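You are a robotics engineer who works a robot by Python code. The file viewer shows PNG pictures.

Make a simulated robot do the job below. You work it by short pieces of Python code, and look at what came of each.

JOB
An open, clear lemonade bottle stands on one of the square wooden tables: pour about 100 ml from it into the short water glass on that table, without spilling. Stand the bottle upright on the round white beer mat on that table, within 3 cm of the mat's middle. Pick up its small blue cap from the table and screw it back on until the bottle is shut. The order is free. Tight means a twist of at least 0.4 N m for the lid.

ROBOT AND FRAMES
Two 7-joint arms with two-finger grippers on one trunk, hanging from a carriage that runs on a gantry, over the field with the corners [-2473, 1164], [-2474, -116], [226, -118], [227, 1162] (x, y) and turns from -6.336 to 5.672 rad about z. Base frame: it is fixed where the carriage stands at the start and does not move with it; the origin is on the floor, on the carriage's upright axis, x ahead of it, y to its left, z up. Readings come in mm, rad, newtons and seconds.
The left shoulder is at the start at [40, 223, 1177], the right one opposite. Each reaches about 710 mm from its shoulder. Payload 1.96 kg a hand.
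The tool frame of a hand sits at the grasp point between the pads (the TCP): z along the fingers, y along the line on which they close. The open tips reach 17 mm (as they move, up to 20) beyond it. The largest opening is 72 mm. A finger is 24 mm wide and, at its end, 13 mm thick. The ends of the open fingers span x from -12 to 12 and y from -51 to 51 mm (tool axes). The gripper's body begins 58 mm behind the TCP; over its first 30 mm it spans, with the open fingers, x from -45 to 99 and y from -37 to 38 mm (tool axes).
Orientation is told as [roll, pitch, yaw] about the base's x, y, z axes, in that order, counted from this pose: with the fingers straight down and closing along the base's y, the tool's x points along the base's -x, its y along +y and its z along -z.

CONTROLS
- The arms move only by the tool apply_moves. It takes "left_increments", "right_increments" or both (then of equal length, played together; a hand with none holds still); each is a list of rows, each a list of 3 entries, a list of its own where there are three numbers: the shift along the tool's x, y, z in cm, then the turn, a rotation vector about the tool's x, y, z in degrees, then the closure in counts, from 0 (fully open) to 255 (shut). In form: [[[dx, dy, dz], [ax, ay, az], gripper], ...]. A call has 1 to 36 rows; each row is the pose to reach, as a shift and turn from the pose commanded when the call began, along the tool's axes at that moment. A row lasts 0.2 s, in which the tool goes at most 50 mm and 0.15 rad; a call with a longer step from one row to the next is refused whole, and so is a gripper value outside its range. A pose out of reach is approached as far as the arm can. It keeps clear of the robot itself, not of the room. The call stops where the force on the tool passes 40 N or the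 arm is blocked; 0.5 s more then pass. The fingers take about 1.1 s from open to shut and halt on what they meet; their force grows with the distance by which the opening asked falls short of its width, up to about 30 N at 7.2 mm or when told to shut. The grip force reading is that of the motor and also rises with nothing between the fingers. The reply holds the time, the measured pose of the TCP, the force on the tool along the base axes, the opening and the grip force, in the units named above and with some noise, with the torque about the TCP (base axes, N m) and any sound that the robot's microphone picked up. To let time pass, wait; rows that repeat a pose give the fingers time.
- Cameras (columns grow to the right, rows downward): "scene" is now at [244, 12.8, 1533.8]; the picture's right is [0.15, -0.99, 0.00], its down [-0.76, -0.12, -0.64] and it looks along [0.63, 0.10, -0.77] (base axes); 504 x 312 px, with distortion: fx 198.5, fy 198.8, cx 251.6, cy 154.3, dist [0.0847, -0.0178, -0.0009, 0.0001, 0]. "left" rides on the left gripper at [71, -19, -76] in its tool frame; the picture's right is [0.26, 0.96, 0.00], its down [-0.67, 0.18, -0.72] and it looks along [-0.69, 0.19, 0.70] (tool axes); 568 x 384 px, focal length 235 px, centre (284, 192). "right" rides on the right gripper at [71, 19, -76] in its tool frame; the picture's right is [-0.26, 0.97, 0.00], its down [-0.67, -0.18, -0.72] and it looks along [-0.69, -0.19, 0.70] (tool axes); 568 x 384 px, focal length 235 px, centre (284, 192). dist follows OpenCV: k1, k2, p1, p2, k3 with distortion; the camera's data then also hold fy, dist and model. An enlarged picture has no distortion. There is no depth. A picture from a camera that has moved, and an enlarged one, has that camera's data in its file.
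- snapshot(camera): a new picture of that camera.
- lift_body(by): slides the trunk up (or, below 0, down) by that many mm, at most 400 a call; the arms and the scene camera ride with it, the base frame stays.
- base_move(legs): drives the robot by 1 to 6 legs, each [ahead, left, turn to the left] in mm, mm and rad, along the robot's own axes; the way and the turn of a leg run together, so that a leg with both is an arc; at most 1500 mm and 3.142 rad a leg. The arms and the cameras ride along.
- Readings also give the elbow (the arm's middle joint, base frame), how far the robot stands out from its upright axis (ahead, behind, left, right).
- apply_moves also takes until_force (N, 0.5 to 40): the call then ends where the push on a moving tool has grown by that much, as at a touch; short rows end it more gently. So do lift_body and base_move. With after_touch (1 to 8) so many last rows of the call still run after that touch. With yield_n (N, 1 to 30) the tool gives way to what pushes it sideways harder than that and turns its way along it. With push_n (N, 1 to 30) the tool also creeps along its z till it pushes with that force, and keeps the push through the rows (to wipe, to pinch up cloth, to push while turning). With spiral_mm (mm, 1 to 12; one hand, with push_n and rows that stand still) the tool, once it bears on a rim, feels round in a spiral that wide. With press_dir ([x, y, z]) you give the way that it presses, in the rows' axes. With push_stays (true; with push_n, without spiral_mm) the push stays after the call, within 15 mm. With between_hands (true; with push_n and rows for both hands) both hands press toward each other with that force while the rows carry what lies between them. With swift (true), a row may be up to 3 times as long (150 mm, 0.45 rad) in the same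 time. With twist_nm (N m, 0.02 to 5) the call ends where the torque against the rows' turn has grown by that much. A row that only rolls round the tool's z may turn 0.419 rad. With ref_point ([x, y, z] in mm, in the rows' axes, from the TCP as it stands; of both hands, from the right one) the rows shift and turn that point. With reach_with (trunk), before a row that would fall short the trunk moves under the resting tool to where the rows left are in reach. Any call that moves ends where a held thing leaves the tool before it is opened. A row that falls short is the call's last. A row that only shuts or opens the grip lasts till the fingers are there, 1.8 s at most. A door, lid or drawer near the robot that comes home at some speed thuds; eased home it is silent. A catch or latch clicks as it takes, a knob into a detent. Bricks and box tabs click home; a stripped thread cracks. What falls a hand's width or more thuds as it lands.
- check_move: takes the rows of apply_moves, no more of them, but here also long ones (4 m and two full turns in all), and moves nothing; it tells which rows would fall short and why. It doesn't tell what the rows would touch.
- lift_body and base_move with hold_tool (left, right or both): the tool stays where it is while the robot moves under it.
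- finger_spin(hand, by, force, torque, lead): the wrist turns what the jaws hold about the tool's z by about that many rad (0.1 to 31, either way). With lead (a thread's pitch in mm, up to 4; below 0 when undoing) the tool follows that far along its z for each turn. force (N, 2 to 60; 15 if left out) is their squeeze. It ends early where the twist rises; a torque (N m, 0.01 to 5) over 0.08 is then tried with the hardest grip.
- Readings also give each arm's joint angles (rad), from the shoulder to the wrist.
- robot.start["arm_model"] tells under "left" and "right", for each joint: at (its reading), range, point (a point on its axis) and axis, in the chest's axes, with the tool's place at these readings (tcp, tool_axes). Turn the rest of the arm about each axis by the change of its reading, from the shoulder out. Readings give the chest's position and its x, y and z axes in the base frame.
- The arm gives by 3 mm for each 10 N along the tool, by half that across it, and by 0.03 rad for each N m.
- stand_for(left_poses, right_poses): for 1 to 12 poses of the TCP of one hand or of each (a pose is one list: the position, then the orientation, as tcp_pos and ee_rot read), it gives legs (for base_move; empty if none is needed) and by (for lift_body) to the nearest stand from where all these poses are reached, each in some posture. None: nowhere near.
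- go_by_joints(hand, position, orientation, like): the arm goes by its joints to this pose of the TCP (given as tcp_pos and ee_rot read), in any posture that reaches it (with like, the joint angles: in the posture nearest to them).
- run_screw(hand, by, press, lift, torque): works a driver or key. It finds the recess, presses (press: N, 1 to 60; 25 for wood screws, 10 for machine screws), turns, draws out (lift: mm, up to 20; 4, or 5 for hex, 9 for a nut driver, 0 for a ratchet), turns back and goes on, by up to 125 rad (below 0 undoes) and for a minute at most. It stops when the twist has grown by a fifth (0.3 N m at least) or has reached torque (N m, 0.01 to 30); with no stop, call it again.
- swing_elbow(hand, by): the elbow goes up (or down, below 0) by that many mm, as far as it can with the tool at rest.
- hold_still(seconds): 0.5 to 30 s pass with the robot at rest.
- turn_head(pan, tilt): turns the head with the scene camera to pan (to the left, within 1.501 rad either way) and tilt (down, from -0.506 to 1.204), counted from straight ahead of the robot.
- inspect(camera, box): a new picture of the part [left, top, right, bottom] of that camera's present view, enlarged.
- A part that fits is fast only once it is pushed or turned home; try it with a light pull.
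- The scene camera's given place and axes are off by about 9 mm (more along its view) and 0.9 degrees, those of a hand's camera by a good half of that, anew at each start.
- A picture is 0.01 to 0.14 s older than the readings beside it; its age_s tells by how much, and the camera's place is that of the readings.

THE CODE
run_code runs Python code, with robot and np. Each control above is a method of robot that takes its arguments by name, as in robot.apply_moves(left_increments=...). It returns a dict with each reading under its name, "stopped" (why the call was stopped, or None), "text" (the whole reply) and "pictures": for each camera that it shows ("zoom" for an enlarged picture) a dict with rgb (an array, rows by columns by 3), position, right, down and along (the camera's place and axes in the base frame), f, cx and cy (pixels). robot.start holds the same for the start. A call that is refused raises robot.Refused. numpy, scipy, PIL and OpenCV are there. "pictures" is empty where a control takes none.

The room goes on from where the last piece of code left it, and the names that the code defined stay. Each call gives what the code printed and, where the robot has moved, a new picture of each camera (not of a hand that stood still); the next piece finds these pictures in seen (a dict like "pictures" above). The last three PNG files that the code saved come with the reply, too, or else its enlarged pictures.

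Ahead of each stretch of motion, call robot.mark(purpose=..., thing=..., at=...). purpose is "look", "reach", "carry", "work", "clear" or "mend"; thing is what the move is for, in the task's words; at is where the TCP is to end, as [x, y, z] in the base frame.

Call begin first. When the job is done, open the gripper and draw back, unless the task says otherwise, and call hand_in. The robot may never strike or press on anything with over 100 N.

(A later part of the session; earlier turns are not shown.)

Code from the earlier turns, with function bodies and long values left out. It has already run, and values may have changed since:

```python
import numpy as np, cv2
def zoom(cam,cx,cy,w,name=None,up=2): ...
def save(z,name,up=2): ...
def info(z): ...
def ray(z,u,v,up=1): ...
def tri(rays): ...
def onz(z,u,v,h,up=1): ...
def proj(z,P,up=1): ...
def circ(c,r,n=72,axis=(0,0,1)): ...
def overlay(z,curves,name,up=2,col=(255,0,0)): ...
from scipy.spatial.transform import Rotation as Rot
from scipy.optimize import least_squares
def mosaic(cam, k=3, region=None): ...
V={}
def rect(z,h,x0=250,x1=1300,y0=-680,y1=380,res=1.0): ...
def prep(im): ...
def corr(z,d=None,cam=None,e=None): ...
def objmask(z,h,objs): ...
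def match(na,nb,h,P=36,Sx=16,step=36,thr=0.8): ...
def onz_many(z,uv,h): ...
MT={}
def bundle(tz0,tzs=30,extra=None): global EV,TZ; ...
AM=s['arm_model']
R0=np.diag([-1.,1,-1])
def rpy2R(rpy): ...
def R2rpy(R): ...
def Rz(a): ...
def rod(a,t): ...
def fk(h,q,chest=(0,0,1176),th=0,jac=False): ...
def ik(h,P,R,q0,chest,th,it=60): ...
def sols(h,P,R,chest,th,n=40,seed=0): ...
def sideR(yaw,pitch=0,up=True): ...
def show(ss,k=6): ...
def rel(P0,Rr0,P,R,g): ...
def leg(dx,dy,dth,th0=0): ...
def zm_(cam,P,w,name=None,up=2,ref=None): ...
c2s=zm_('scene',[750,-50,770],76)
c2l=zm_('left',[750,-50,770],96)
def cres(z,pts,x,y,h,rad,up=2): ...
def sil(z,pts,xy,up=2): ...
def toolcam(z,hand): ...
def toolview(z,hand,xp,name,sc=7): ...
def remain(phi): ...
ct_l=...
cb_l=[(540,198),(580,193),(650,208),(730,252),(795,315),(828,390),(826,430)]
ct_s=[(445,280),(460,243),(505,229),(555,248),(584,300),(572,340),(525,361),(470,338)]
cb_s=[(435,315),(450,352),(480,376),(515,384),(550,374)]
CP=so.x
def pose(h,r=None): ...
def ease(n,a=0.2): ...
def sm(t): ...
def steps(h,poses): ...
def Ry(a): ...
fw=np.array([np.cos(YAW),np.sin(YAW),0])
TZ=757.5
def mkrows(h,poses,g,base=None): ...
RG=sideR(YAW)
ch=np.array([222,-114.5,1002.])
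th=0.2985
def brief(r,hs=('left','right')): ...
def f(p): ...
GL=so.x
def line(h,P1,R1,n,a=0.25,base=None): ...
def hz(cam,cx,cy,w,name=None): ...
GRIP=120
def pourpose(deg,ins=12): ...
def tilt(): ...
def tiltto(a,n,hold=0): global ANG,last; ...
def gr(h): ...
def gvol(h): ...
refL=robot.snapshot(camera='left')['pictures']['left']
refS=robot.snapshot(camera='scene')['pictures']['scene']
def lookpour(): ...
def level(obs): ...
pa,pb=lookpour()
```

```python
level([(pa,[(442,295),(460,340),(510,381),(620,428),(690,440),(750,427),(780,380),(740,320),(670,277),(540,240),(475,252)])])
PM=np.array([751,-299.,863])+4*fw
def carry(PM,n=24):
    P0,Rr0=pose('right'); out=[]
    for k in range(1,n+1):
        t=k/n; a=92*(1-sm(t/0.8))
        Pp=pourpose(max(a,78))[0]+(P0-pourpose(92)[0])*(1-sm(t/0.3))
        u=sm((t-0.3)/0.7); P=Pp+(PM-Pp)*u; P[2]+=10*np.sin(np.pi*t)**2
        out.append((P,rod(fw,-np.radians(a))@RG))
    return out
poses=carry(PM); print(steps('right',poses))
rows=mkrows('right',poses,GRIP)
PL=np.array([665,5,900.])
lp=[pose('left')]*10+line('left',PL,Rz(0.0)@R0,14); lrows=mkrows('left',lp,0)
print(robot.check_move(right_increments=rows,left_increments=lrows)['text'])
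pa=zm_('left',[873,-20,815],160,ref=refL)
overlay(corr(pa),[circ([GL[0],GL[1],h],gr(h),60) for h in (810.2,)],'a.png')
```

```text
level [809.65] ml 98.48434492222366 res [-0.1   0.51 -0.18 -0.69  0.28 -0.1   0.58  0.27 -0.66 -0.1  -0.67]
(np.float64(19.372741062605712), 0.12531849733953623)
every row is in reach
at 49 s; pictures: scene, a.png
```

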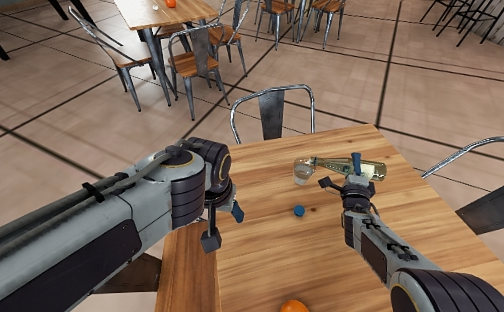

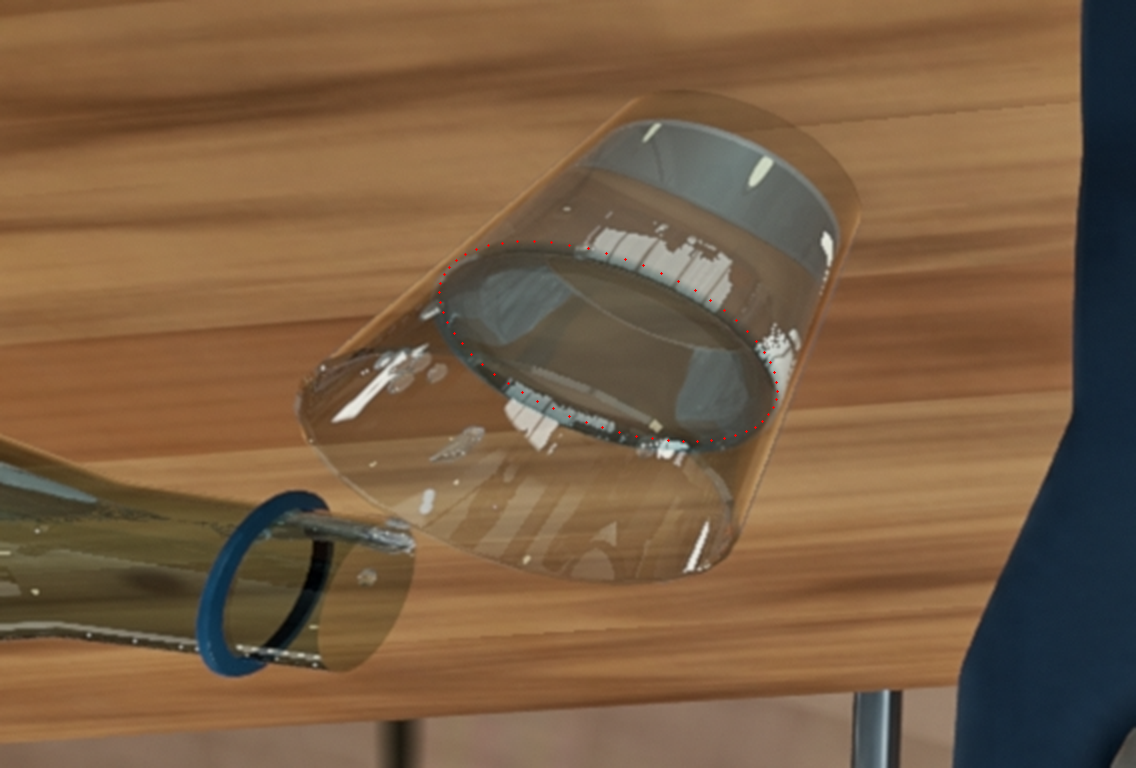

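```python
lp=[pose('left')]*12+line('left',PL,Rz(0.6)@R0,12); lrows=mkrows('left',lp,0)
robot.mark(purpose='carry',thing='lemonade bottle to the beer mat',at=[float(PM[0]),float(PM[1]),842.])
last=robot.apply_moves(right_increments=rows,left_increments=lrows); brief(last); tilt()
pb=zm_('scene',[873,-20,800],90,'a.png',ref=refS); pa=zm_('left',[873,-15,805],150,'b.png')
```

```text
t 54.3 stopped None
left ('tcp_pos', [665.7, 5.7, 900.3]) ('ee_rot', [0.005, 0.003, 0.596]) ('ft_force', [0.6, 0.5, -1.0]) ('wrist_torque', [0.0, -0.03, -0.03]) ('gripper_width', 72.1) ('grip_force', 0.1) ('joint angles', [2.3, -0.37, 0.496, 1.028, 0.4, -1.199, 0.517]) ('elbow', [409.7, 65.0, 1145.0])
right ('tcp_pos', [756.4, -296.8, 861.4]) ('ee_rot', [2.746, 1.559, -0.184]) ('ft_force', [0.4, -0.1, -3.0]) ('wrist_torque', [-0.01, -0.01, -0.01]) ('gripper_width', 60.1) ('grip_force', 28.1) ('joint angles', [1.707, -0.407, -1.056, 2.108, -1.246, 1.7, 3.002]) ('elbow', [541.7, -164.3, 1022.8])
{"left joints allow a turn about the tool's z of": [0.698, -2.967], "right joints allow a turn about the tool's z of": [0.0, -6.283], 'trunk travel left (down, up)': [-325.0, 515.0], 'robot x, y, heading': [220.8, -115.0, 0.299], 'chest position': [222.5, -115.2, 1001.8]}
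tilt 0.68 lip [ 747.76 -282.55  979.3 ]
at 54 s; pictures: scene, right, left, a.png, b.png
```

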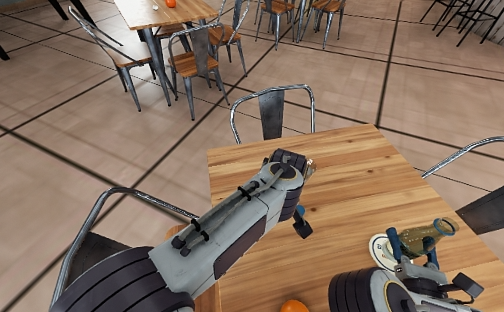

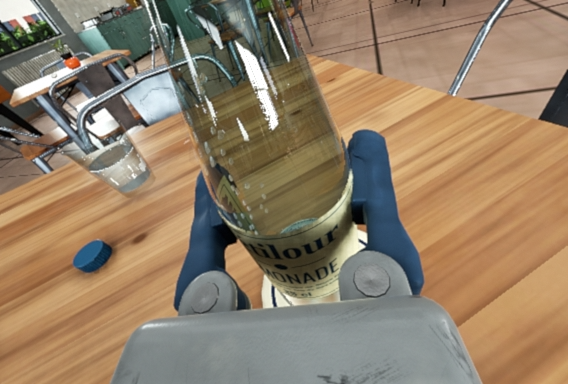

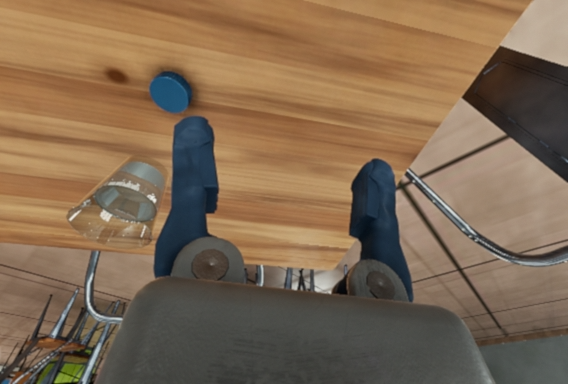

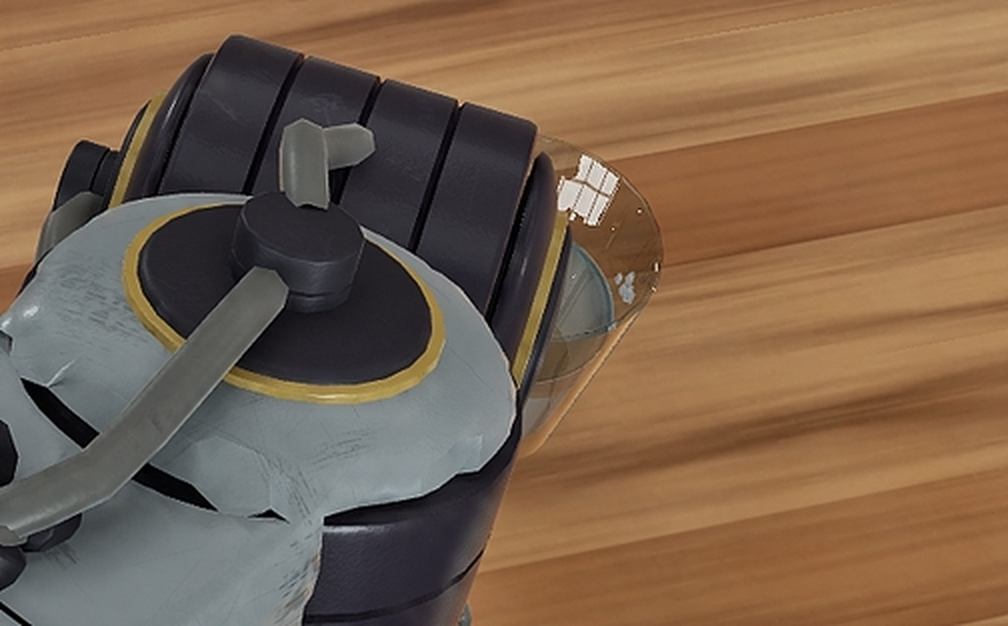

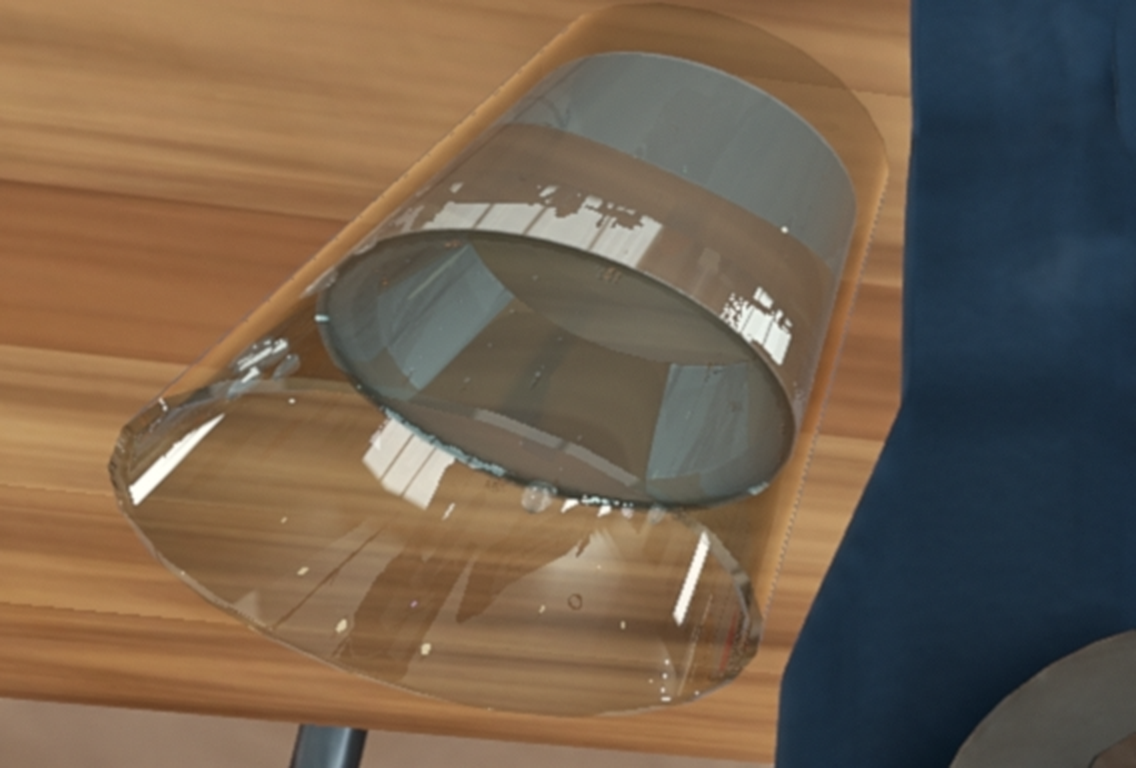

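```python
level([(pa,[(316,315),(335,365),(385,413),(480,468),(580,501),(680,511),(760,492),(797,430),(760,355),(680,291),(580,249),(460,228),(370,245)])])
q=np.array(last['right_joint angles']); Pn,Rn,_=fk('right',q,ch,th)
def selfmotion(h,q,ch,th,n=60,sg=1,ds=0.08):
    P,R,_=fk(h,q,ch,th); q=q.copy(); prev=None; out=[]
    W=np.array([1/300]*3+[1]*3)
    for k in range(n):
        p,r,pts,J=fk(h,q,ch,th,True); nv=np.linalg.svd(J*W[:,None])[2][-1]
        if prev is None: nv=nv*np.sign(nv[2])*sg
        elif nv@prev<0: nv=-nv
        prev=nv; q=q+ds*nv
        for i in range(3):
            p,r,pts,J=fk(h,q,ch,th,True); e=np.concatenate([P-p,Rot.from_matrix(R@r.T).as_rotvec()])*W; q=q+np.linalg.pinv(J*W[:,None])@e
        out.append((q.copy(),pts[3]))
    return out
for qq,e in selfmotion('right',q,ch,th)[::3]: print(qq,e.round())
```

```text
level [809.94] ml 99.31908501252782 res [ 0.27  0.46 -0.17 -0.6  -0.26  0.37  0.76  0.4   0.04  0.16 -0.14 -0.03 -0.39]
[ 1.74 -0.4  -1.02  2.11 -1.19  1.69  3.03] [ 540. -167. 1029.]
[ 1.81 -0.37 -0.92  2.13 -1.01  1.67  3.11] [ 540. -171. 1046.]
[ 1.88 -0.34 -0.82  2.15 -0.82  1.65  3.19] [ 540. -178. 1062.]
[ 1.95 -0.31 -0.73  2.16 -0.63  1.64  3.28] [ 541. -185. 1075.]
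[ 2.   -0.27 -0.64  2.17 -0.44  1.63  3.38] [ 541. -193. 1087.]
[ 2.04 -0.22 -0.55  2.17 -0.25  1.62  3.47] [ 542. -203. 1097.]
[ 2.07 -0.17 -0.46  2.17 -0.06  1.62  3.57] [ 544. -214. 1105.]
[ 2.1  -0.12 -0.38  2.17  0.14  1.62  3.66] [ 547. -226. 1110.]
[ 2.11 -0.06 -0.3   2.17  0.33  1.62  3.76] [ 550. -239. 1113.]
[ 2.12  0.   -0.22  2.16  0.53  1.63  3.85] [ 554. -253. 1114.]
[ 2.11  0.07 -0.14  2.15  0.72  1.64  3.95] [ 559. -267. 1112.]
[ 2.1   0.14 -0.07  2.14  0.92  1.66  4.04] [ 563. -283. 1108.]
[2.08 0.22 0.01 2.12 1.11 1.68 4.13] [ 567. -300. 1102.]
[2.05 0.3  0.1  2.1  1.3  1.71 4.21] [ 571. -318. 1094.]
[2.02 0.39 0.19 2.08 1.48 1.75 4.27] [ 574. -337. 1083.]
[1.98 0.48 0.3  2.06 1.65 1.8  4.32] [ 575. -358. 1070.]
[1.92 0.58 0.42 2.03 1.81 1.85 4.35] [ 574. -380. 1055.]
[1.85 0.68 0.56 2.01 1.95 1.91 4.35] [ 571. -400. 1038.]
[1.77 0.77 0.71 1.99 2.07 1.98 4.33] [ 566. -418. 1021.]
[1.67 0.84 0.88 1.97 2.17 2.03 4.31] [ 561. -432. 1003.]
at 54 s; pictures: none, as the robot has not moved
```

```python
lo,hi=np.array(AM['right']['range']).T
def track(h,q,seq):
    lo,hi=np.array(AM[h]['range']).T; q=np.clip(q.copy(),lo,hi); W=np.array([1/300]*3+[1]*3); out=[]
    for P,R,c,t in seq:
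        for it in range(30):
            p,r,pts,J=fk(h,q,c,t,True); e=np.concatenate([P-p,Rot.from_matrix(R@r.T).as_rotvec()])*W
            if np.linalg.norm(e)<3e-4: break
            J=J*W[:,None]; free=np.ones(7,bool)
            for k in range(3):
                Jf=J*free; dq=Jf.T@np.linalg.solve(Jf@Jf.T+2e-3*np.eye(6),e)
                bad=((q<=lo+1e-6)&(dq<0))|((q>=hi-1e-6)&(dq>0))
                if not bad.any(): break
                free&=~bad
            q=np.clip(q+dq,lo,hi)
        out.append((q.copy(),np.linalg.norm(e),pts[3]))
    return out
o=track('right',np.array([1.986,-0.119,-0.042,1.36,0.274,0.906,1.843]),[(P,R,ch,th) for P,R in poses]); print('replay',o[-1])
print('turn from here')
for x in track('right',q,[(Pn,Rn,ch,t) for t in np.linspace(th,-0.7,51)])[::5]: print(x[0],round(x[1],3),x[2].round())
bot=np.array([[-80,27.5*np.cos(a),-4+27.5*np.sin(a)] for a in np.linspace(0,6.28,12)])
cands=[]
for yw in (0.22,0.0,-0.2,0.4):
    for qq,el,mg in sols('right',Pn,sideR(yw),ch,th,60):
        if qq[6]<0 or qq[5]>1.5 or el[2]<930: continue
        dev=0;low=1e9;tl=0
        for t in np.linspace(0,1,15):
            P,R,_=fk('right',q+(qq-q)*t,ch,th); dev=max(dev,np.linalg.norm(P-Pn)); low=min(low,(P+bot@R.T)[:,2].min()); tl=max(tl,np.degrees(np.arccos(min(1,R[2,0]))))
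        o=track('right',qq,[(Pn,sideR(yw),ch,t) for t in np.linspace(th,-0.7,26)])
        cands.append((dev,yw,qq,el,low,tl,max(x[1] for x in o),o[-1][0]))
cands.sort(key=lambda c:c[0])
for c in cands[:25]: print(round(c[0]),c[1],c[2],c[3].round(),round(c[4]),round(c[5]),round(c[6],3),c[7])
```

```text
replay (array([ 1.71, -0.4 , -1.06,  2.1 , -1.25,  1.69,  3.  ]), np.float64(0.01446290822813353), array([ 540.24, -166.44, 1022.4 ]))
turn from here
[ 1.72 -0.4  -1.04  2.11 -1.23  1.7   3.  ] 0.002 [ 540. -166. 1025.]
[ 1.85 -0.36 -0.85  2.01 -1.26  1.59  2.78] 0.0 [ 533. -205. 1052.]
[ 1.97 -0.24 -0.56  1.92 -1.2   1.45  2.56] 0.0 [ 524. -262. 1081.]
[ 2.04 -0.13 -0.3   1.83 -1.01  1.3   2.48] 0.0 [ 505. -313. 1096.]
[ 2.04 -0.09 -0.11  1.74 -0.84  1.2   2.49] 0.0 [ 484. -343. 1096.]
[ 2.02 -0.11  0.02  1.64 -0.72  1.1   2.51] 0.0 [ 463. -360. 1089.]
[ 1.98 -0.16  0.12  1.52 -0.63  1.02  2.53] 0.0 [ 443. -369. 1079.]
[ 1.94 -0.23  0.2   1.39 -0.57  0.93  2.56] 0.0 [ 423. -372. 1067.]
[ 1.88 -0.31  0.25  1.25 -0.53  0.84  2.58] 0.0 [ 404. -371. 1052.]
[ 1.82 -0.4   0.28  1.09 -0.5   0.74  2.6 ] 0.0 [ 385. -366. 1034.]
[ 1.67 -0.4   0.46  0.89 -0.5   0.54  2.4 ] 0.0 [ 363. -376. 1001.]
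106 0.4 [ 2.06  0.84 -0.17  2.02 -1.47  0.65  1.42] [ 540. -456. 1057.] 685 22 0.0 [ 1.53 -0.34  0.54  0.68 -0.66  0.19  2.27]
107 0.4 [ 2.06  0.84 -0.17  2.02 -1.46  0.65  1.42] [ 539. -457. 1057.] 685 22 0.0 [ 1.53 -0.33  0.54  0.68 -0.66  0.19  2.27]
115 0.4 [ 2.07  0.92 -0.11  2.03 -1.39  0.61  1.39] [ 531. -471. 1052.] 678 23 0.0 [ 1.51 -0.32  0.6   0.69 -0.65  0.16  2.22]
133 0.22 [ 1.93  0.95  0.11  2.08 -1.47  0.83  1.17] [ 534. -472. 1030.] 658 24 0.0 [ 1.55 -0.27  0.78  0.9  -0.49  0.38  2.05]
156 0.4 [ 2.03  1.21  0.18  2.07 -1.08  0.49  1.28] [ 491. -519. 1020.] 641 29 0.0 [ 1.46 -0.26  0.81  0.72 -0.58  0.06  2.02]
159 0.4 [ 2.02  1.23  0.2   2.07 -1.07  0.48  1.28] [ 488. -520. 1018.] 638 30 0.0 [ 1.46 -0.26  0.82  0.72 -0.58  0.05  2.01]
161 0.22 [ 1.86  1.1   0.29  2.1  -1.32  0.76  1.12] [ 516. -496. 1012.] 635 28 0.0 [ 1.51 -0.24  0.88  0.9  -0.47  0.34  1.94]
166 0.22 [ 1.84  1.11  0.32  2.1  -1.3   0.76  1.11] [ 513. -499. 1010.] 631 29 0.0 [ 1.5  -0.24  0.89  0.91 -0.47  0.33  1.92]
166 0.22 [ 1.84  1.12  0.32  2.1  -1.3   0.75  1.11] [ 513. -499. 1009.] 630 29 0.0 [ 1.5  -0.24  0.89  0.91 -0.47  0.33  1.92]
166 0.4 [ 1.99  1.26  0.25  2.07 -1.03  0.47  1.26] [ 483. -525. 1013.] 632 31 0.0 [ 1.46 -0.25  0.85  0.73 -0.57  0.04  1.98]
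177 0.22 [ 1.8   1.16  0.4   2.11 -1.26  0.74  1.09] [ 507. -505. 1003.] 621 30 0.0 [ 1.49 -0.23  0.93  0.91 -0.46  0.31  1.88]
185 0.4 [ 1.91  1.33  0.39  2.08 -0.97  0.45  1.24] [ 474. -532. 1002.] 615 33 0.0 [ 1.44 -0.24  0.91  0.74 -0.54  0.02  1.93]
230 0.22 [ 1.56  1.28  0.74  2.12 -1.13  0.69  1.03] [ 487. -521.  980.] 585 37 0.0 [ 1.41 -0.19  1.1   0.92 -0.42  0.25  1.71]
234 0.4 [ 1.64  1.41  0.73  2.09 -0.87  0.42  1.19] [ 460. -540.  986.] 580 40 0.0 [ 1.39 -0.2   1.08  0.77 -0.46 -0.04  1.76]
238 0.22 [ 1.52  1.29  0.79  2.12 -1.11  0.68  1.03] [ 485. -523.  977.] 581 39 0.0 [ 1.4  -0.18  1.13  0.92 -0.41  0.24  1.68]
239 0.4 [ 1.61  1.41  0.76  2.09 -0.86  0.42  1.19] [ 459. -541.  984.] 577 41 0.0 [ 1.38 -0.2   1.09  0.77 -0.45 -0.05  1.74]
255 0.4 [ 1.52  1.43  0.87  2.09 -0.84  0.41  1.18] [ 456. -542.  981.] 568 43 0.0 [ 1.36 -0.18  1.16  0.78 -0.42 -0.07  1.68]
265 0.22 [ 1.37  1.32  0.97  2.13 -1.07  0.67  1.01] [ 478. -527.  969.] 566 42 0.0 [ 1.35 -0.16  1.23  0.93 -0.38  0.21  1.57]
283 0.22 [ 1.27  1.33  1.09  2.13 -1.04  0.66  0.99] [ 474. -529.  964.] 557 45 0.0 [ 1.31 -0.15  1.3   0.93 -0.35  0.19  1.5 ]
295 0.4 [ 1.28  1.44  1.13  2.09 -0.8   0.4   1.17] [ 451. -544.  974.] 548 48 0.0 [ 1.31 -0.16  1.32  0.81 -0.32 -0.11  1.52]
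319 0.22 [ 1.06  1.34  1.33  2.14 -0.99  0.64  0.97] [ 466. -532.  955.] 542 50 0.0 [ 1.24 -0.14  1.45  0.94 -0.29  0.15  1.35]
324 0.22 [ 1.03  1.35  1.36  2.14 -0.99  0.64  0.97] [ 465. -532.  954.] 540 51 0.0 [ 1.23 -0.14  1.47  0.94 -0.28  0.15  1.33]
329 0.4 [ 1.07  1.45  1.37  2.1  -0.77  0.4   1.16] [ 447. -546.  969.] 535 54 0.0 [ 1.25 -0.15  1.47  0.83 -0.23 -0.14  1.38]
346 0.4 [ 0.95  1.45  1.5   2.1  -0.76  0.39  1.15] [ 445. -546.  967.] 530 56 0.0 [ 1.22 -0.14  1.55  0.83 -0.18 -0.15  1.3 ]
351 0.22 [ 0.87  1.35  1.55  2.14 -0.95  0.63  0.95] [ 460. -534.  947.] 533 55 0.0 [ 1.17 -0.14  1.58  0.95 -0.23  0.12  1.21]
at 54 s; pictures: none, as the robot has not moved
```

```python
ql=np.array(last['left_joint angles']); Pl,Rl,_=fk('left',ql,ch,th)
for tf in (-0.62,-0.68,-0.74):
    o=track('left',ql,[(Pl,Rl,ch,t) for t in np.linspace(th,tf,30)]); print(tf,'turn',o[-1],max(x[1] for x in o))
    seq=line('left',[757,-48,781],Rz(1.2)@R0,15,base=(Pl,Rl)); o=track('left',o[-1][0],[(P,R,ch,tf) for P,R in seq]); print('  cap',o[-1])
    s2=line('left',[750,-100,990],Rz(1.2)@R0,15,base=seq[-1]); s2+=line('left',[752,-298,1000],Rz(1.2)@R0,15,base=s2[-1]); o=track('left',o[-1][0],[(P,R,ch,tf) for P,R in s2]); print('  neck',o[-1])
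    o=track('right',q,[(Pn,Rn,ch,t) for t in np.linspace(th,tf,40)]+[(Pn-[0,0,d],Rn,ch,tf) for d in (8,16,24)]); print('  right',o[-1])
```

```text
-0.62 turn (array([ 2.97,  1.  ,  0.4 ,  2.11,  1.41, -0.57,  0.4 ]), np.float64(5.3325685320141824e-05), array([ 549.76,  187.57, 1145.02])) 0.0002547601338908853
  cap (array([ 2.26,  0.81,  0.51,  1.64,  1.02, -0.42,  0.95]), np.float64(6.842515161914649e-05), array([ 619.77,   96.24, 1103.53]))
  neck (array([ 2.02, -0.18, -0.02,  0.24,  0.47, -1.8 ,  1.52]), np.float64(0.00020635850181887068), array([ 554.  , -135.87, 1089.21]))
  right (array([ 1.7 , -0.4 ,  0.28,  0.98, -0.52,  0.7 ,  2.54]), np.float64(1.9901161649665036e-05), array([ 382.43, -368.83, 1005.22]))
-0.68 turn (array([ 2.97,  1.04,  0.39,  2.1 ,  1.47, -0.55,  0.41]), np.float64(0.06183023088708266), array([ 569.74,  172.55, 1136.83])) 0.06183023088708266
  cap (array([ 2.33,  0.92,  0.47,  1.7 ,  1.07, -0.37,  0.93]), np.float64(7.261963916072622e-05), array([ 626.44,  102.03, 1099.84]))
  neck (array([ 2.1 , -0.17, -0.04,  0.4 ,  0.77, -1.75,  1.24]), np.float64(0.00011046271261536956), array([ 550.13, -147.62, 1108.04]))
  right (array([ 1.6 , -0.4 ,  0.41,  0.84, -0.53,  0.56,  2.4 ]), np.float64(4.679760923037975e-05), array([ 367.12, -374.25,  982.83]))
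-0.74 turn (array([ 2.97,  1.03,  0.34,  2.09,  1.47, -0.55,  0.43]), np.float64(0.13712307597272502), array([ 586.33,  150.18, 1137.76])) 0.13712307597272502
  cap (array([ 2.44,  1.02,  0.39,  1.75,  1.12, -0.33,  0.92]), np.float64(8.382815487600587e-05), array([ 631.8 ,  107.01, 1095.24]))
  neck (array([ 2.18, -0.12, -0.01,  0.54,  0.94, -1.67,  1.09]), np.float64(5.0467669913748e-05), array([ 549.52, -154.02, 1126.57]))
  right (array([ 1.46, -0.4 ,  0.63,  0.69, -0.53,  0.36,  2.17]), np.float64(0.00028565564976226705), array([ 349.52, -374.26,  952.64]))
at 54 s; pictures: none, as the robot has not moved
```

```python
c4l=zm_('left',[757,-48,765],96); c4r=zm_('right',[757,-48,765],96)
OBJ=[(752,-298,30,225),(872,-14,38,88),(756,-47,17,14)]
V['left4']=mosaic('left',3,(0,0,560,240)); V['left4']['objs']=list(OBJ)
for n in V: V[n].setdefault('objs',[(957,-201,30,200),(872,-14,38,88),(756,-47,17,14)])
robot.mark(purpose='carry',thing='lemonade bottle to the beer mat',at=[749.,-294.,842.])
last=robot.base_move(legs=[[0,0,-0.92]],hold_tool='both'); print(last['text']); tilt()
```

```text
time_s: 60.8
left_tcp_pos: [665.5, 5.1, 900.6]
left_ee_rot: [-0.001, 0.004, 0.598]
left_ft_force: [0.3, 0.3, 0.0]
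left_wrist_torque: [-0.01, 0.03, 0.0]
left_gripper_width: 72.1
left_grip_force: 0.0
left_joint angles: [2.868, 0.428, 0.113, 2.026, 0.625, -0.761, 0.586]
left_elbow: [482.8, 125.0, 1223.4]
right_tcp_pos: [754.2, -296.3, 861.9]
right_ee_rot: [2.359, 1.562, -0.564]
right_ft_force: [0.3, -0.1, -2.5]
right_wrist_torque: [-0.01, 0.02, -0.01]
right_gripper_width: 60.1
right_grip_force: 27.3
right_joint angles: [1.915, -0.262, 0.222, 1.33, -0.56, 0.876, 2.56]
right_elbow: [413.6, -371.4, 1062.5]
trunk travel left (down, up): [-325.0, 515.0]
robot x, y, heading: [222.7, -118.3, -0.449]
stands out: [600.0, 94.0, 392.0, 285.0]
chest position: [223.0, -115.7, 1002.1]
chest axes: [[0.9, -0.4359, -0.0001], [0.4359, 0.9, -0.0001], [0.0001, 0.0001, 1.0]]
head pan, tilt: [0.15, 0.878]
cut short: leg 1
tilt 0.5 lip [ 745.96 -281.8   979.8 ]
at 61 s; pictures: scene, right, 178_zoom.png, 179_zoom.png, 180_zoom.png
```

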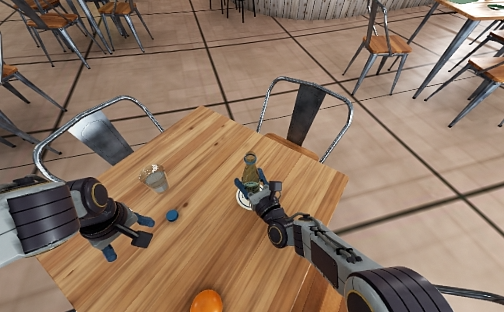

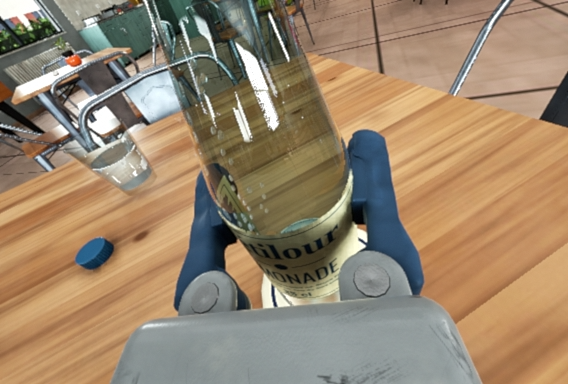

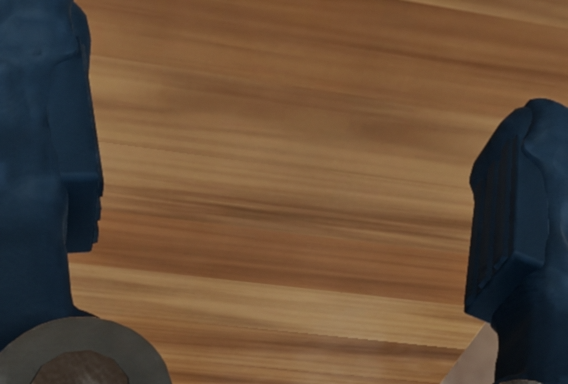

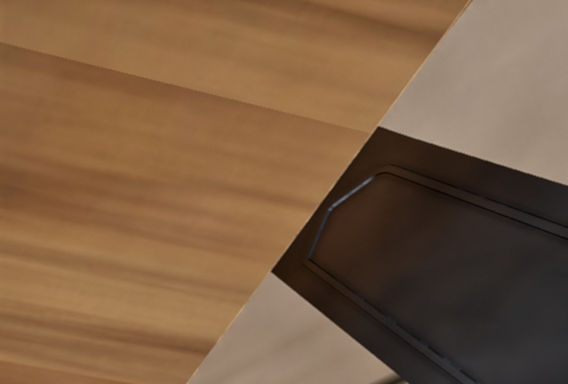

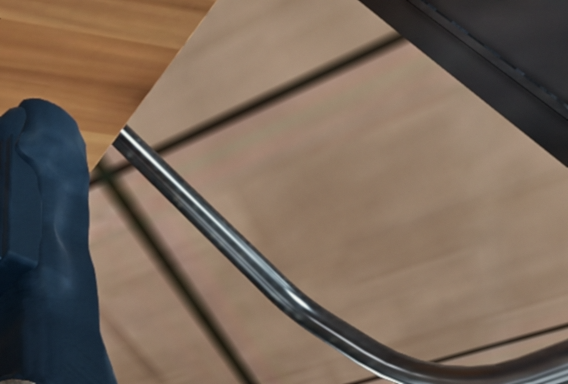

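```python
last=robot.base_move(legs=[leg(0,3,-0.2,-0.449)],hold_tool='right'); brief(last); tilt()
ms=zm_('scene',[750,-298,860],110,'a.png')
P,R=pose('right'); print(R.round(4).tolist())
```

```text
t 63.1 stopped None
left ('tcp_pos', [681.3, -84.4, 900.2]) ('ee_rot', [-0.003, 0.002, 0.398]) ('ft_force', [0.3, 0.0, 0.0]) ('wrist_torque', [0.01, -0.01, -0.02]) ('gripper_width', 72.1) ('grip_force', 0.0) ('joint angles', [2.869, 0.428, 0.113, 2.025, 0.625, -0.763, 0.585]) ('elbow', [522.7, 66.4, 1223.0])
right ('tcp_pos', [753.8, -297.8, 860.5]) ('ee_rot', [2.604, 1.564, -0.323]) ('ft_force', [-0.5, 0.2, -2.4]) ('wrist_torque', [0.01, -0.02, -0.03]) ('gripper_width', 60.1) ('grip_force', 27.9) ('joint angles', [1.775, -0.412, 0.314, 1.011, -0.508, 0.661, 2.566]) ('elbow', [373.5, -369.2, 1024.7])
{'trunk travel left (down, up)': [-324.0, 516.0], 'robot x, y, heading': [225.8, -110.4, -0.657], 'chest position': [221.3, -112.6, 1000.4]}
tilt 0.39 lip [ 745.73 -283.57  978.44]
[[-0.0064, 0.2129, 0.977], [0.0022, -0.9771, 0.213], [1.0, 0.0035, 0.0058]]
at 63 s; pictures: scene, right, left, a.png
```

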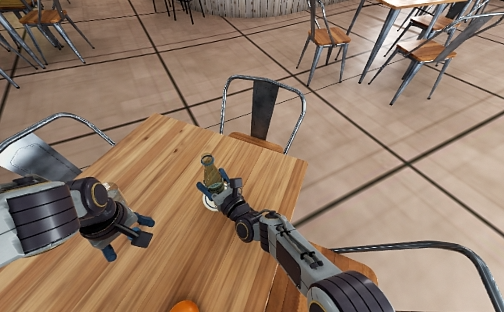

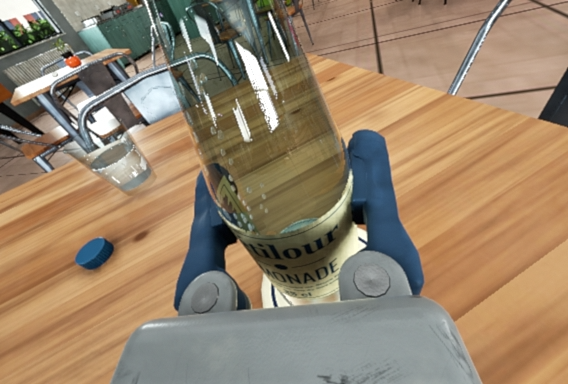

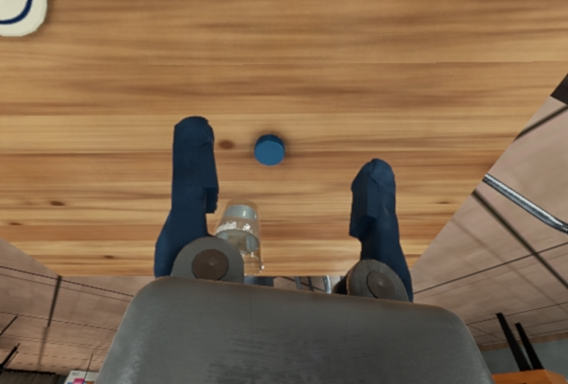

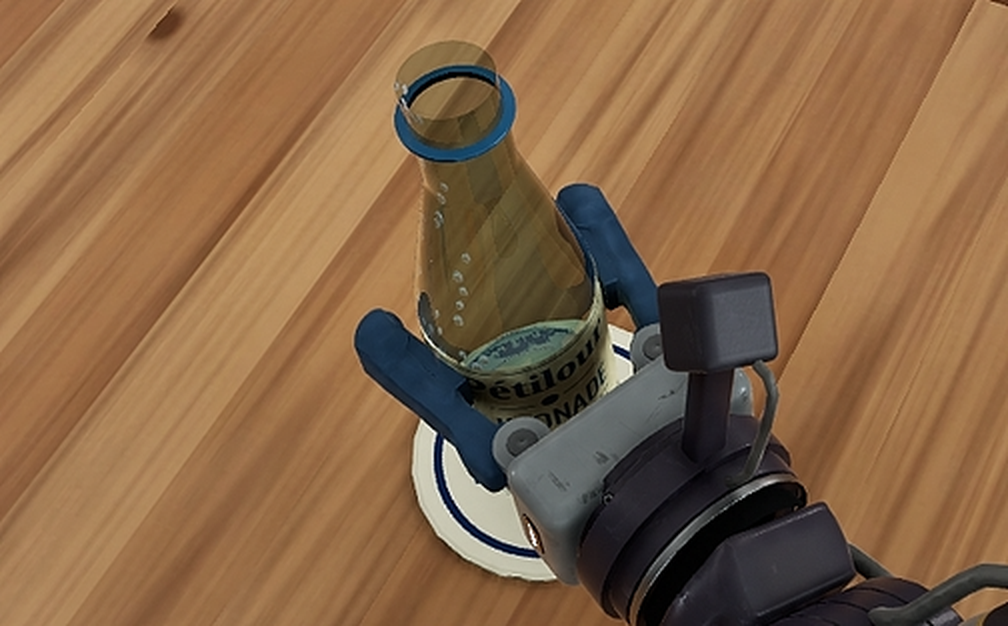

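```python
P,R=pose('right')
poses=[(P+np.array([-2,1.5,0])*min(1,d/10)-[0,0,d],R) for d in (3,7,11,14,16,17.5,19,20,21,22,23,24,25)]
last=robot.apply_moves(right_increments=mkrows('right',poses,GRIP),until_force=4); brief(last,['right']); tilt()
V['left5']=mosaic('left',3,(0,0,560,240)); V['left5']['objs']=list(OBJ)
V['scene5']=mosaic('scene',3,(20,110,310,312)); V['scene5']['objs']=list(OBJ)
for a,b in [('left4','scene2'),('left4','right1'),('left4','left5'),('left5','scene2'),('left5','right1'),('left5','left1'),('scene5','scene2'),('scene5','scene0'),('scene5','right0')]: MT[(a,b)]=match(a,b,TZ,P=28,step=32,Sx=12)
bundle(760)
c5l=zm_('left',[757,-48,765],96,'a.png'); save(c4l,'b.png'); c5r=zm_('right',[757,-48,765],96,'c.png')
```

```text
t 66.0 stopped stopped in row 12 (right hand): the force on the tool changed by as much as was asked; the commanded pose now lies on the row's line, as far along as the tool got
right ('tcp_pos', [750.2, -296.9, 842.4]) ('ee_rot', [2.83, 1.564, -0.098]) ('ft_force', [-0.6, -0.6, 0.0]) ('wrist_torque', [0.08, 0.02, 0.02]) ('gripper_width', 60.1) ('grip_force', 27.5) ('joint angles', [1.602, -0.286, 0.55, 0.949, -0.562, 0.529, 2.217]) ('elbow', [366.7, -391.9, 983.3])
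{"right joints allow a turn about the tool's z of": [2.793, -5.411], 'trunk travel left (down, up)': [-324.0, 516.0], 'robot x, y, heading': [225.8, -110.4, -0.657], 'chest position': [221.6, -112.7, 1000.3], 'stopped in row 12 (right hand)': "the force on the tool changed by as much as was asked; the commanded pose now lies on the row's line, as far along as the tool got"}
tilt 0.39 lip [ 742.11 -282.84  960.36]
scene0 left0 67 median [0.04 0.06]
scene0 right0 73 median [0.03 0.1 ]
left0 right0 47 median [0.04 0.03]
scene1 left1 15 median [0.03 0.05]
scene1 right1 48 median [0.03 0.06]
left1 right1 23 median [0.07 0.02]
scene0 scene1 67 median [0.03 0.14]
left0 left1 19 median [0.02 0.04]
right0 right1 50 median [0.06 0.03]
scene2 right2 18 median [0.09 0.07]
left2 right2 1 median [0.18 0.05]
scene2 scene1 63 median [0.02 0.06]
left2 left1 4 median [0.05 0.04]
right2 right1 32 median [0.05 0.03]
scene0 scene2 65 median [0.02 0.12]
right0 right2 27 median [0.05 0.03]
left2 right1 6 median [0.09 0.04]
right3 right1 4 median [0.08 0.02]
right3 scene2 5 median [0.05 0.14]
right3 scene0 4 median [0.06 0.08]
right3 left1 1 median [0.66 0.08]
left4 scene2 23 median [0.05 0.11]
left4 right1 31 median [0.08 0.05]
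left4 left5 3 median [0.3 0.1]
left5 scene2 29 median [0.08 0.06]
left5 right1 27 median [0.06 0.02]
left5 left1 13 median [0.06 0.02]
scene5 scene2 58 median [0.04 0.07]
scene5 scene0 94 median [0.04 0.12]
scene5 right0 48 median [0.04 0.06]
TZ 759.888387368908 1.1706411012917324
scene [ -1.66  -4.3   -5.14  -4.19  -4.01 -11.3 ] [0.63 0.85 1.32 1.07 0.98 1.35]
left [-2.54  3.31 -0.95 -4.6   0.49 -2.15] [0.63 0.64 1.26 0.9  1.14 1.2 ]
right [-2.   -2.48 -3.3  -7.17  0.58  0.86] [0.58 0.49 1.37 0.87 1.06 1.14]
at 66 s; pictures: scene, right, a.png, b.png, c.png
```

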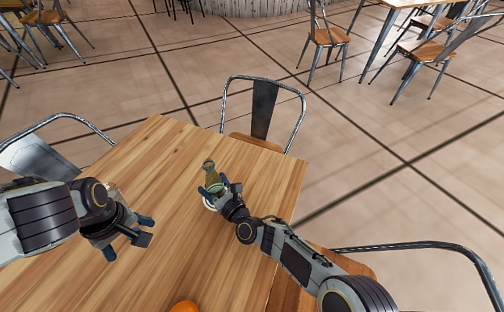

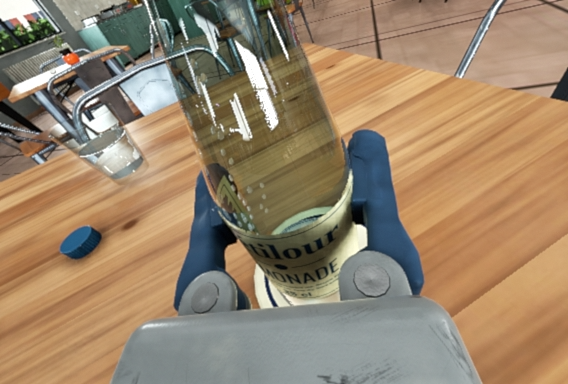

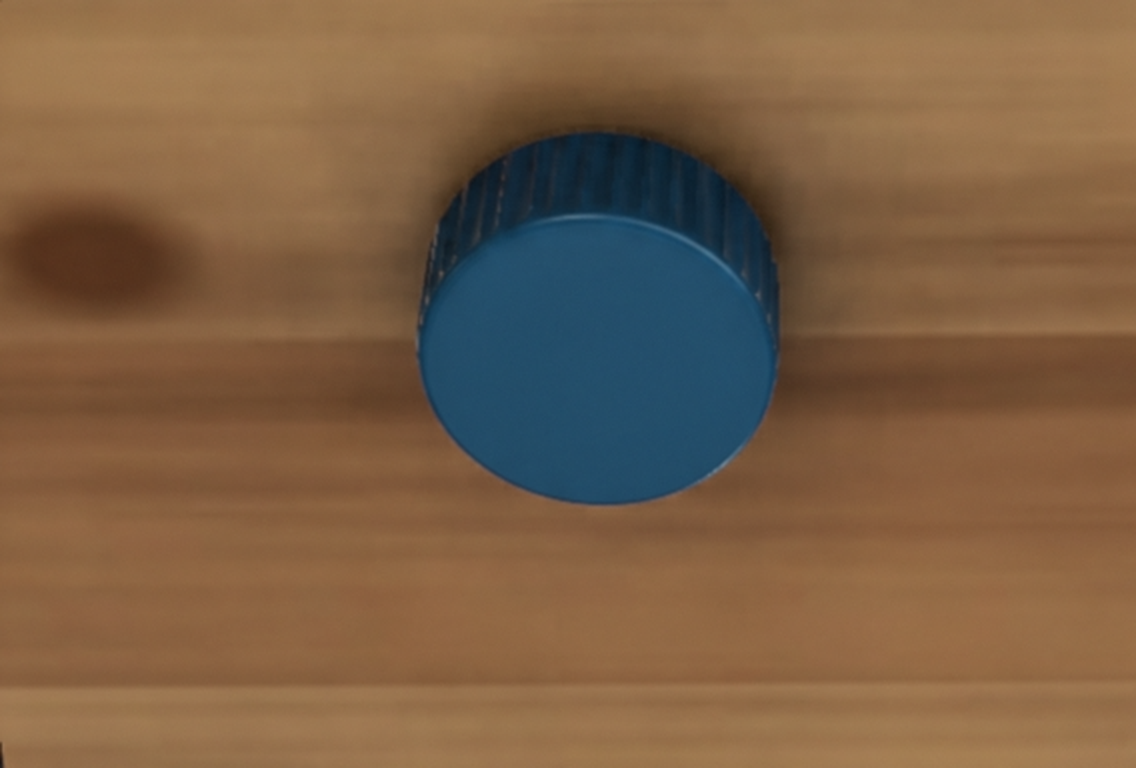

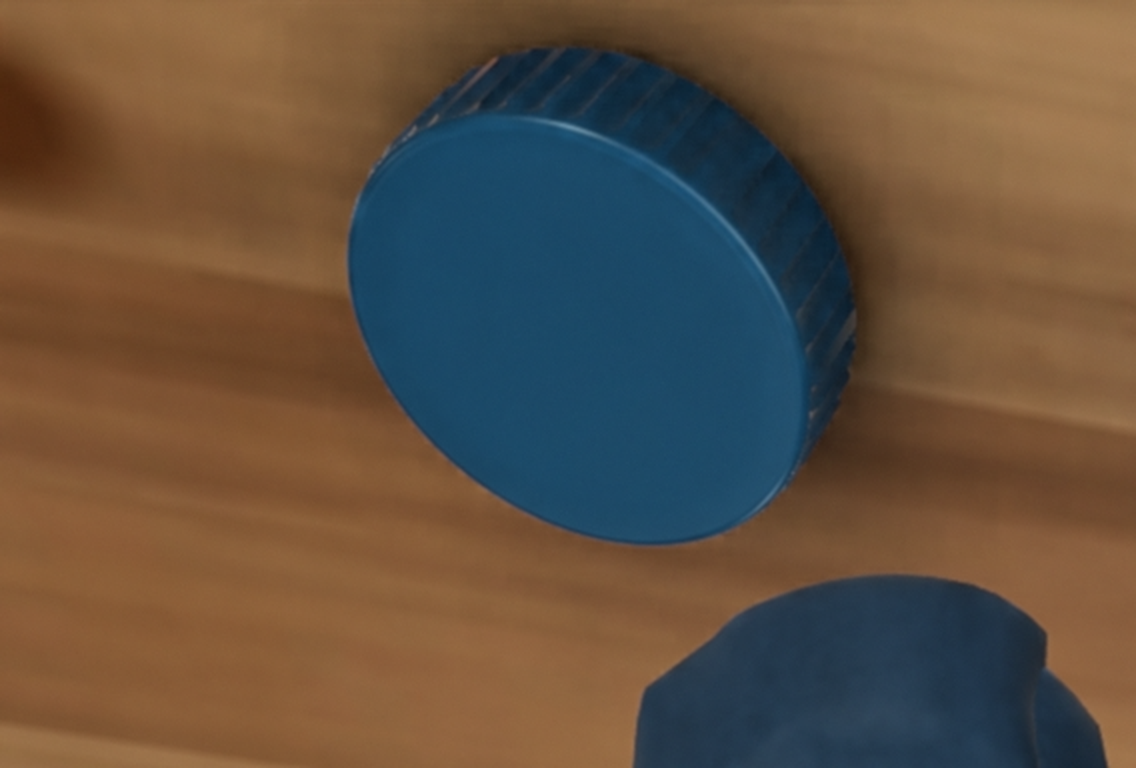

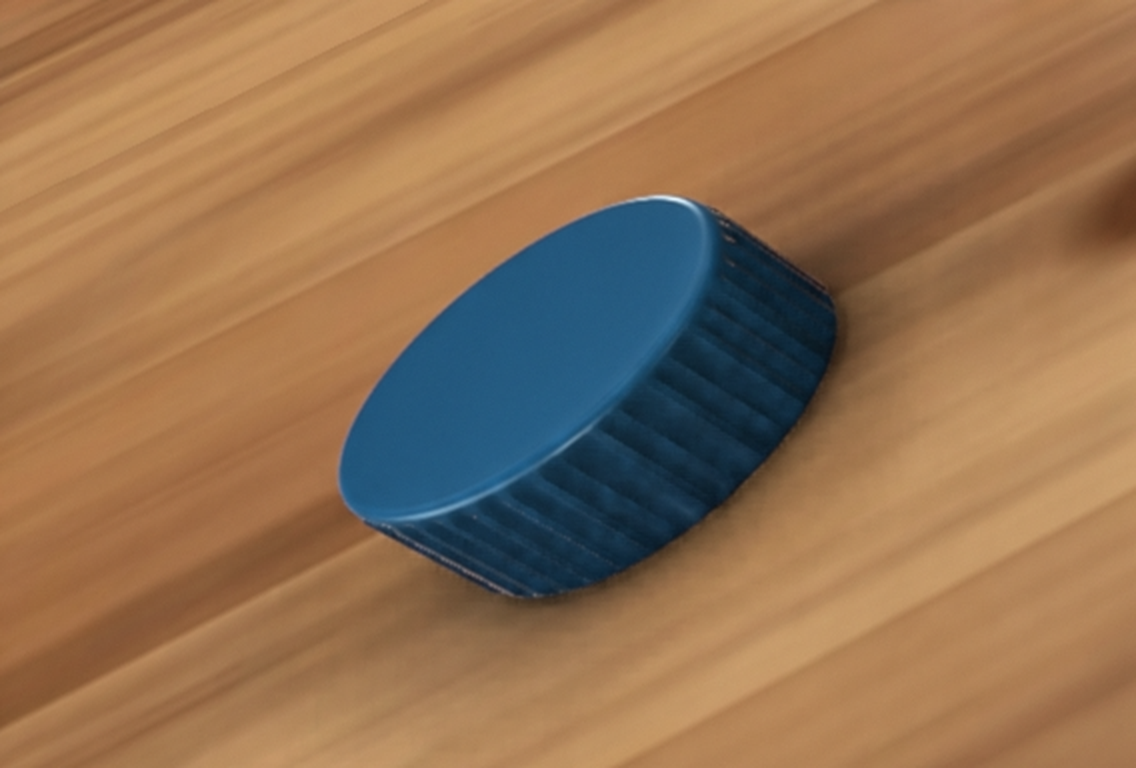

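```python
t5=[(418,355),(435,420),(490,473),(600,506),(700,481),(760,420),(778,355),(750,285),(690,238),(590,213),(490,236),(438,290)]
b5=[(445,215),(490,165),(545,138),(600,130),(670,145),(730,185),(770,245)]
t4=[(348,265),(370,360),(440,455),(540,520),(650,546),(740,526),(795,465),(808,390),(775,285),(700,195),(600,133),(510,115),(420,133),(368,185)]
b4=[(505,56),(570,46),(660,68),(750,123),(820,205),(855,300)]
t5r=[(338,480),(360,410),(430,322),(520,248),(600,207),(660,195),(712,230),(690,320),(600,425),(500,490),(400,522)]
b5r=[(520,598),(590,586),(680,537),(770,455),(825,370),(837,320)]
def f(p):
    x,y,h0,h1,r0,r1=p
    return np.concatenate([cres(z,pt,x,y,h1,r1) for z,pt in [(c5l,t5),(c4l,t4),(c5r,t5r),(c2l,ct_l),(c2s,ct_s)]]+[cres(z,pt,x,y,h0,r0) for z,pt in [(c5l,b5),(c4l,b4),(c5r,b5r),(c2l,cb_l),(c2s,cb_s)]])
so=least_squares(f,CP); CP=so.x; print('cap',CP,np.std(so.fun))
LY=1.2; RL=Rz(LY)@R0
P0,Rr0=pose('left'); P1=np.array([CP[0],CP[1],808.])
poses=[]
for t in ease(10,0.25):
    P=P0+(P1-P0)*(1-(1-t)**1.5); P[2]=P0[2]+(P1[2]-P0[2])*t**1.3
    poses.append((P,Rz(0.398+(LY-0.398)*t)@R0))
gs=[int(65*t) for t in ease(10,0.25)]
c=robot.check_move(left_increments=mkrows('left',poses+[(P1-[0,0,28],RL),(np.array([750,-100,985.]),RL),(np.array([747,-200,998.]),RL),(np.array([745,-296,998.]),RL)],0))['text']; print(c,steps('left',poses))
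robot.mark(purpose='reach',thing='small blue cap',at=[float(CP[0]),float(CP[1]),781.])
last=robot.apply_moves(left_increments=mkrows('left',poses,gs)); brief(last)
c6l=hz('left',275,150,260,'a.png'); c6r=zm_('right',[757,-48,790],170,'b.png')
```

```text
cap [755.06 -48.34 759.83 772.95  16.36  16.36] 0.45424442492167494
every row is in reach (np.float64(17.652664553520424), 0.10693333333333334)
t 68.8 stopped None
left ('tcp_pos', [753.1, -47.3, 807.1]) ('ee_rot', [0.004, 0.002, 1.202]) ('ft_force', [0.1, 0.5, 0.2]) ('wrist_torque', [-0.03, 0.02, -0.01]) ('gripper_width', 52.3) ('grip_force', 0.1) ('joint angles', [2.51, 0.613, 0.086, 1.756, 0.66, -0.585, 1.134]) ('elbow', [598.9, 68.1, 1157.6])
right ('tcp_pos', [750.0, -297.0, 842.4]) ('ee_rot', [2.88, 1.565, -0.047]) ('ft_force', [-0.5, 0.0, 0.3]) ('wrist_torque', [0.04, 0.02, -0.01]) ('gripper_width', 60.1) ('grip_force', 27.7) ('joint angles', [1.602, -0.286, 0.548, 0.949, -0.564, 0.531, 2.217]) ('elbow', [366.7, -391.9, 983.3])
{"left joints allow a turn about the tool's z of": [4.887, -2.094], 'trunk travel left (down, up)': [-324.0, 516.0], 'robot x, y, heading': [225.8, -110.4, -0.657], 'chest position': [221.5, -112.7, 1000.4]}
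at 69 s; pictures: scene, left, a.png, b.png
```

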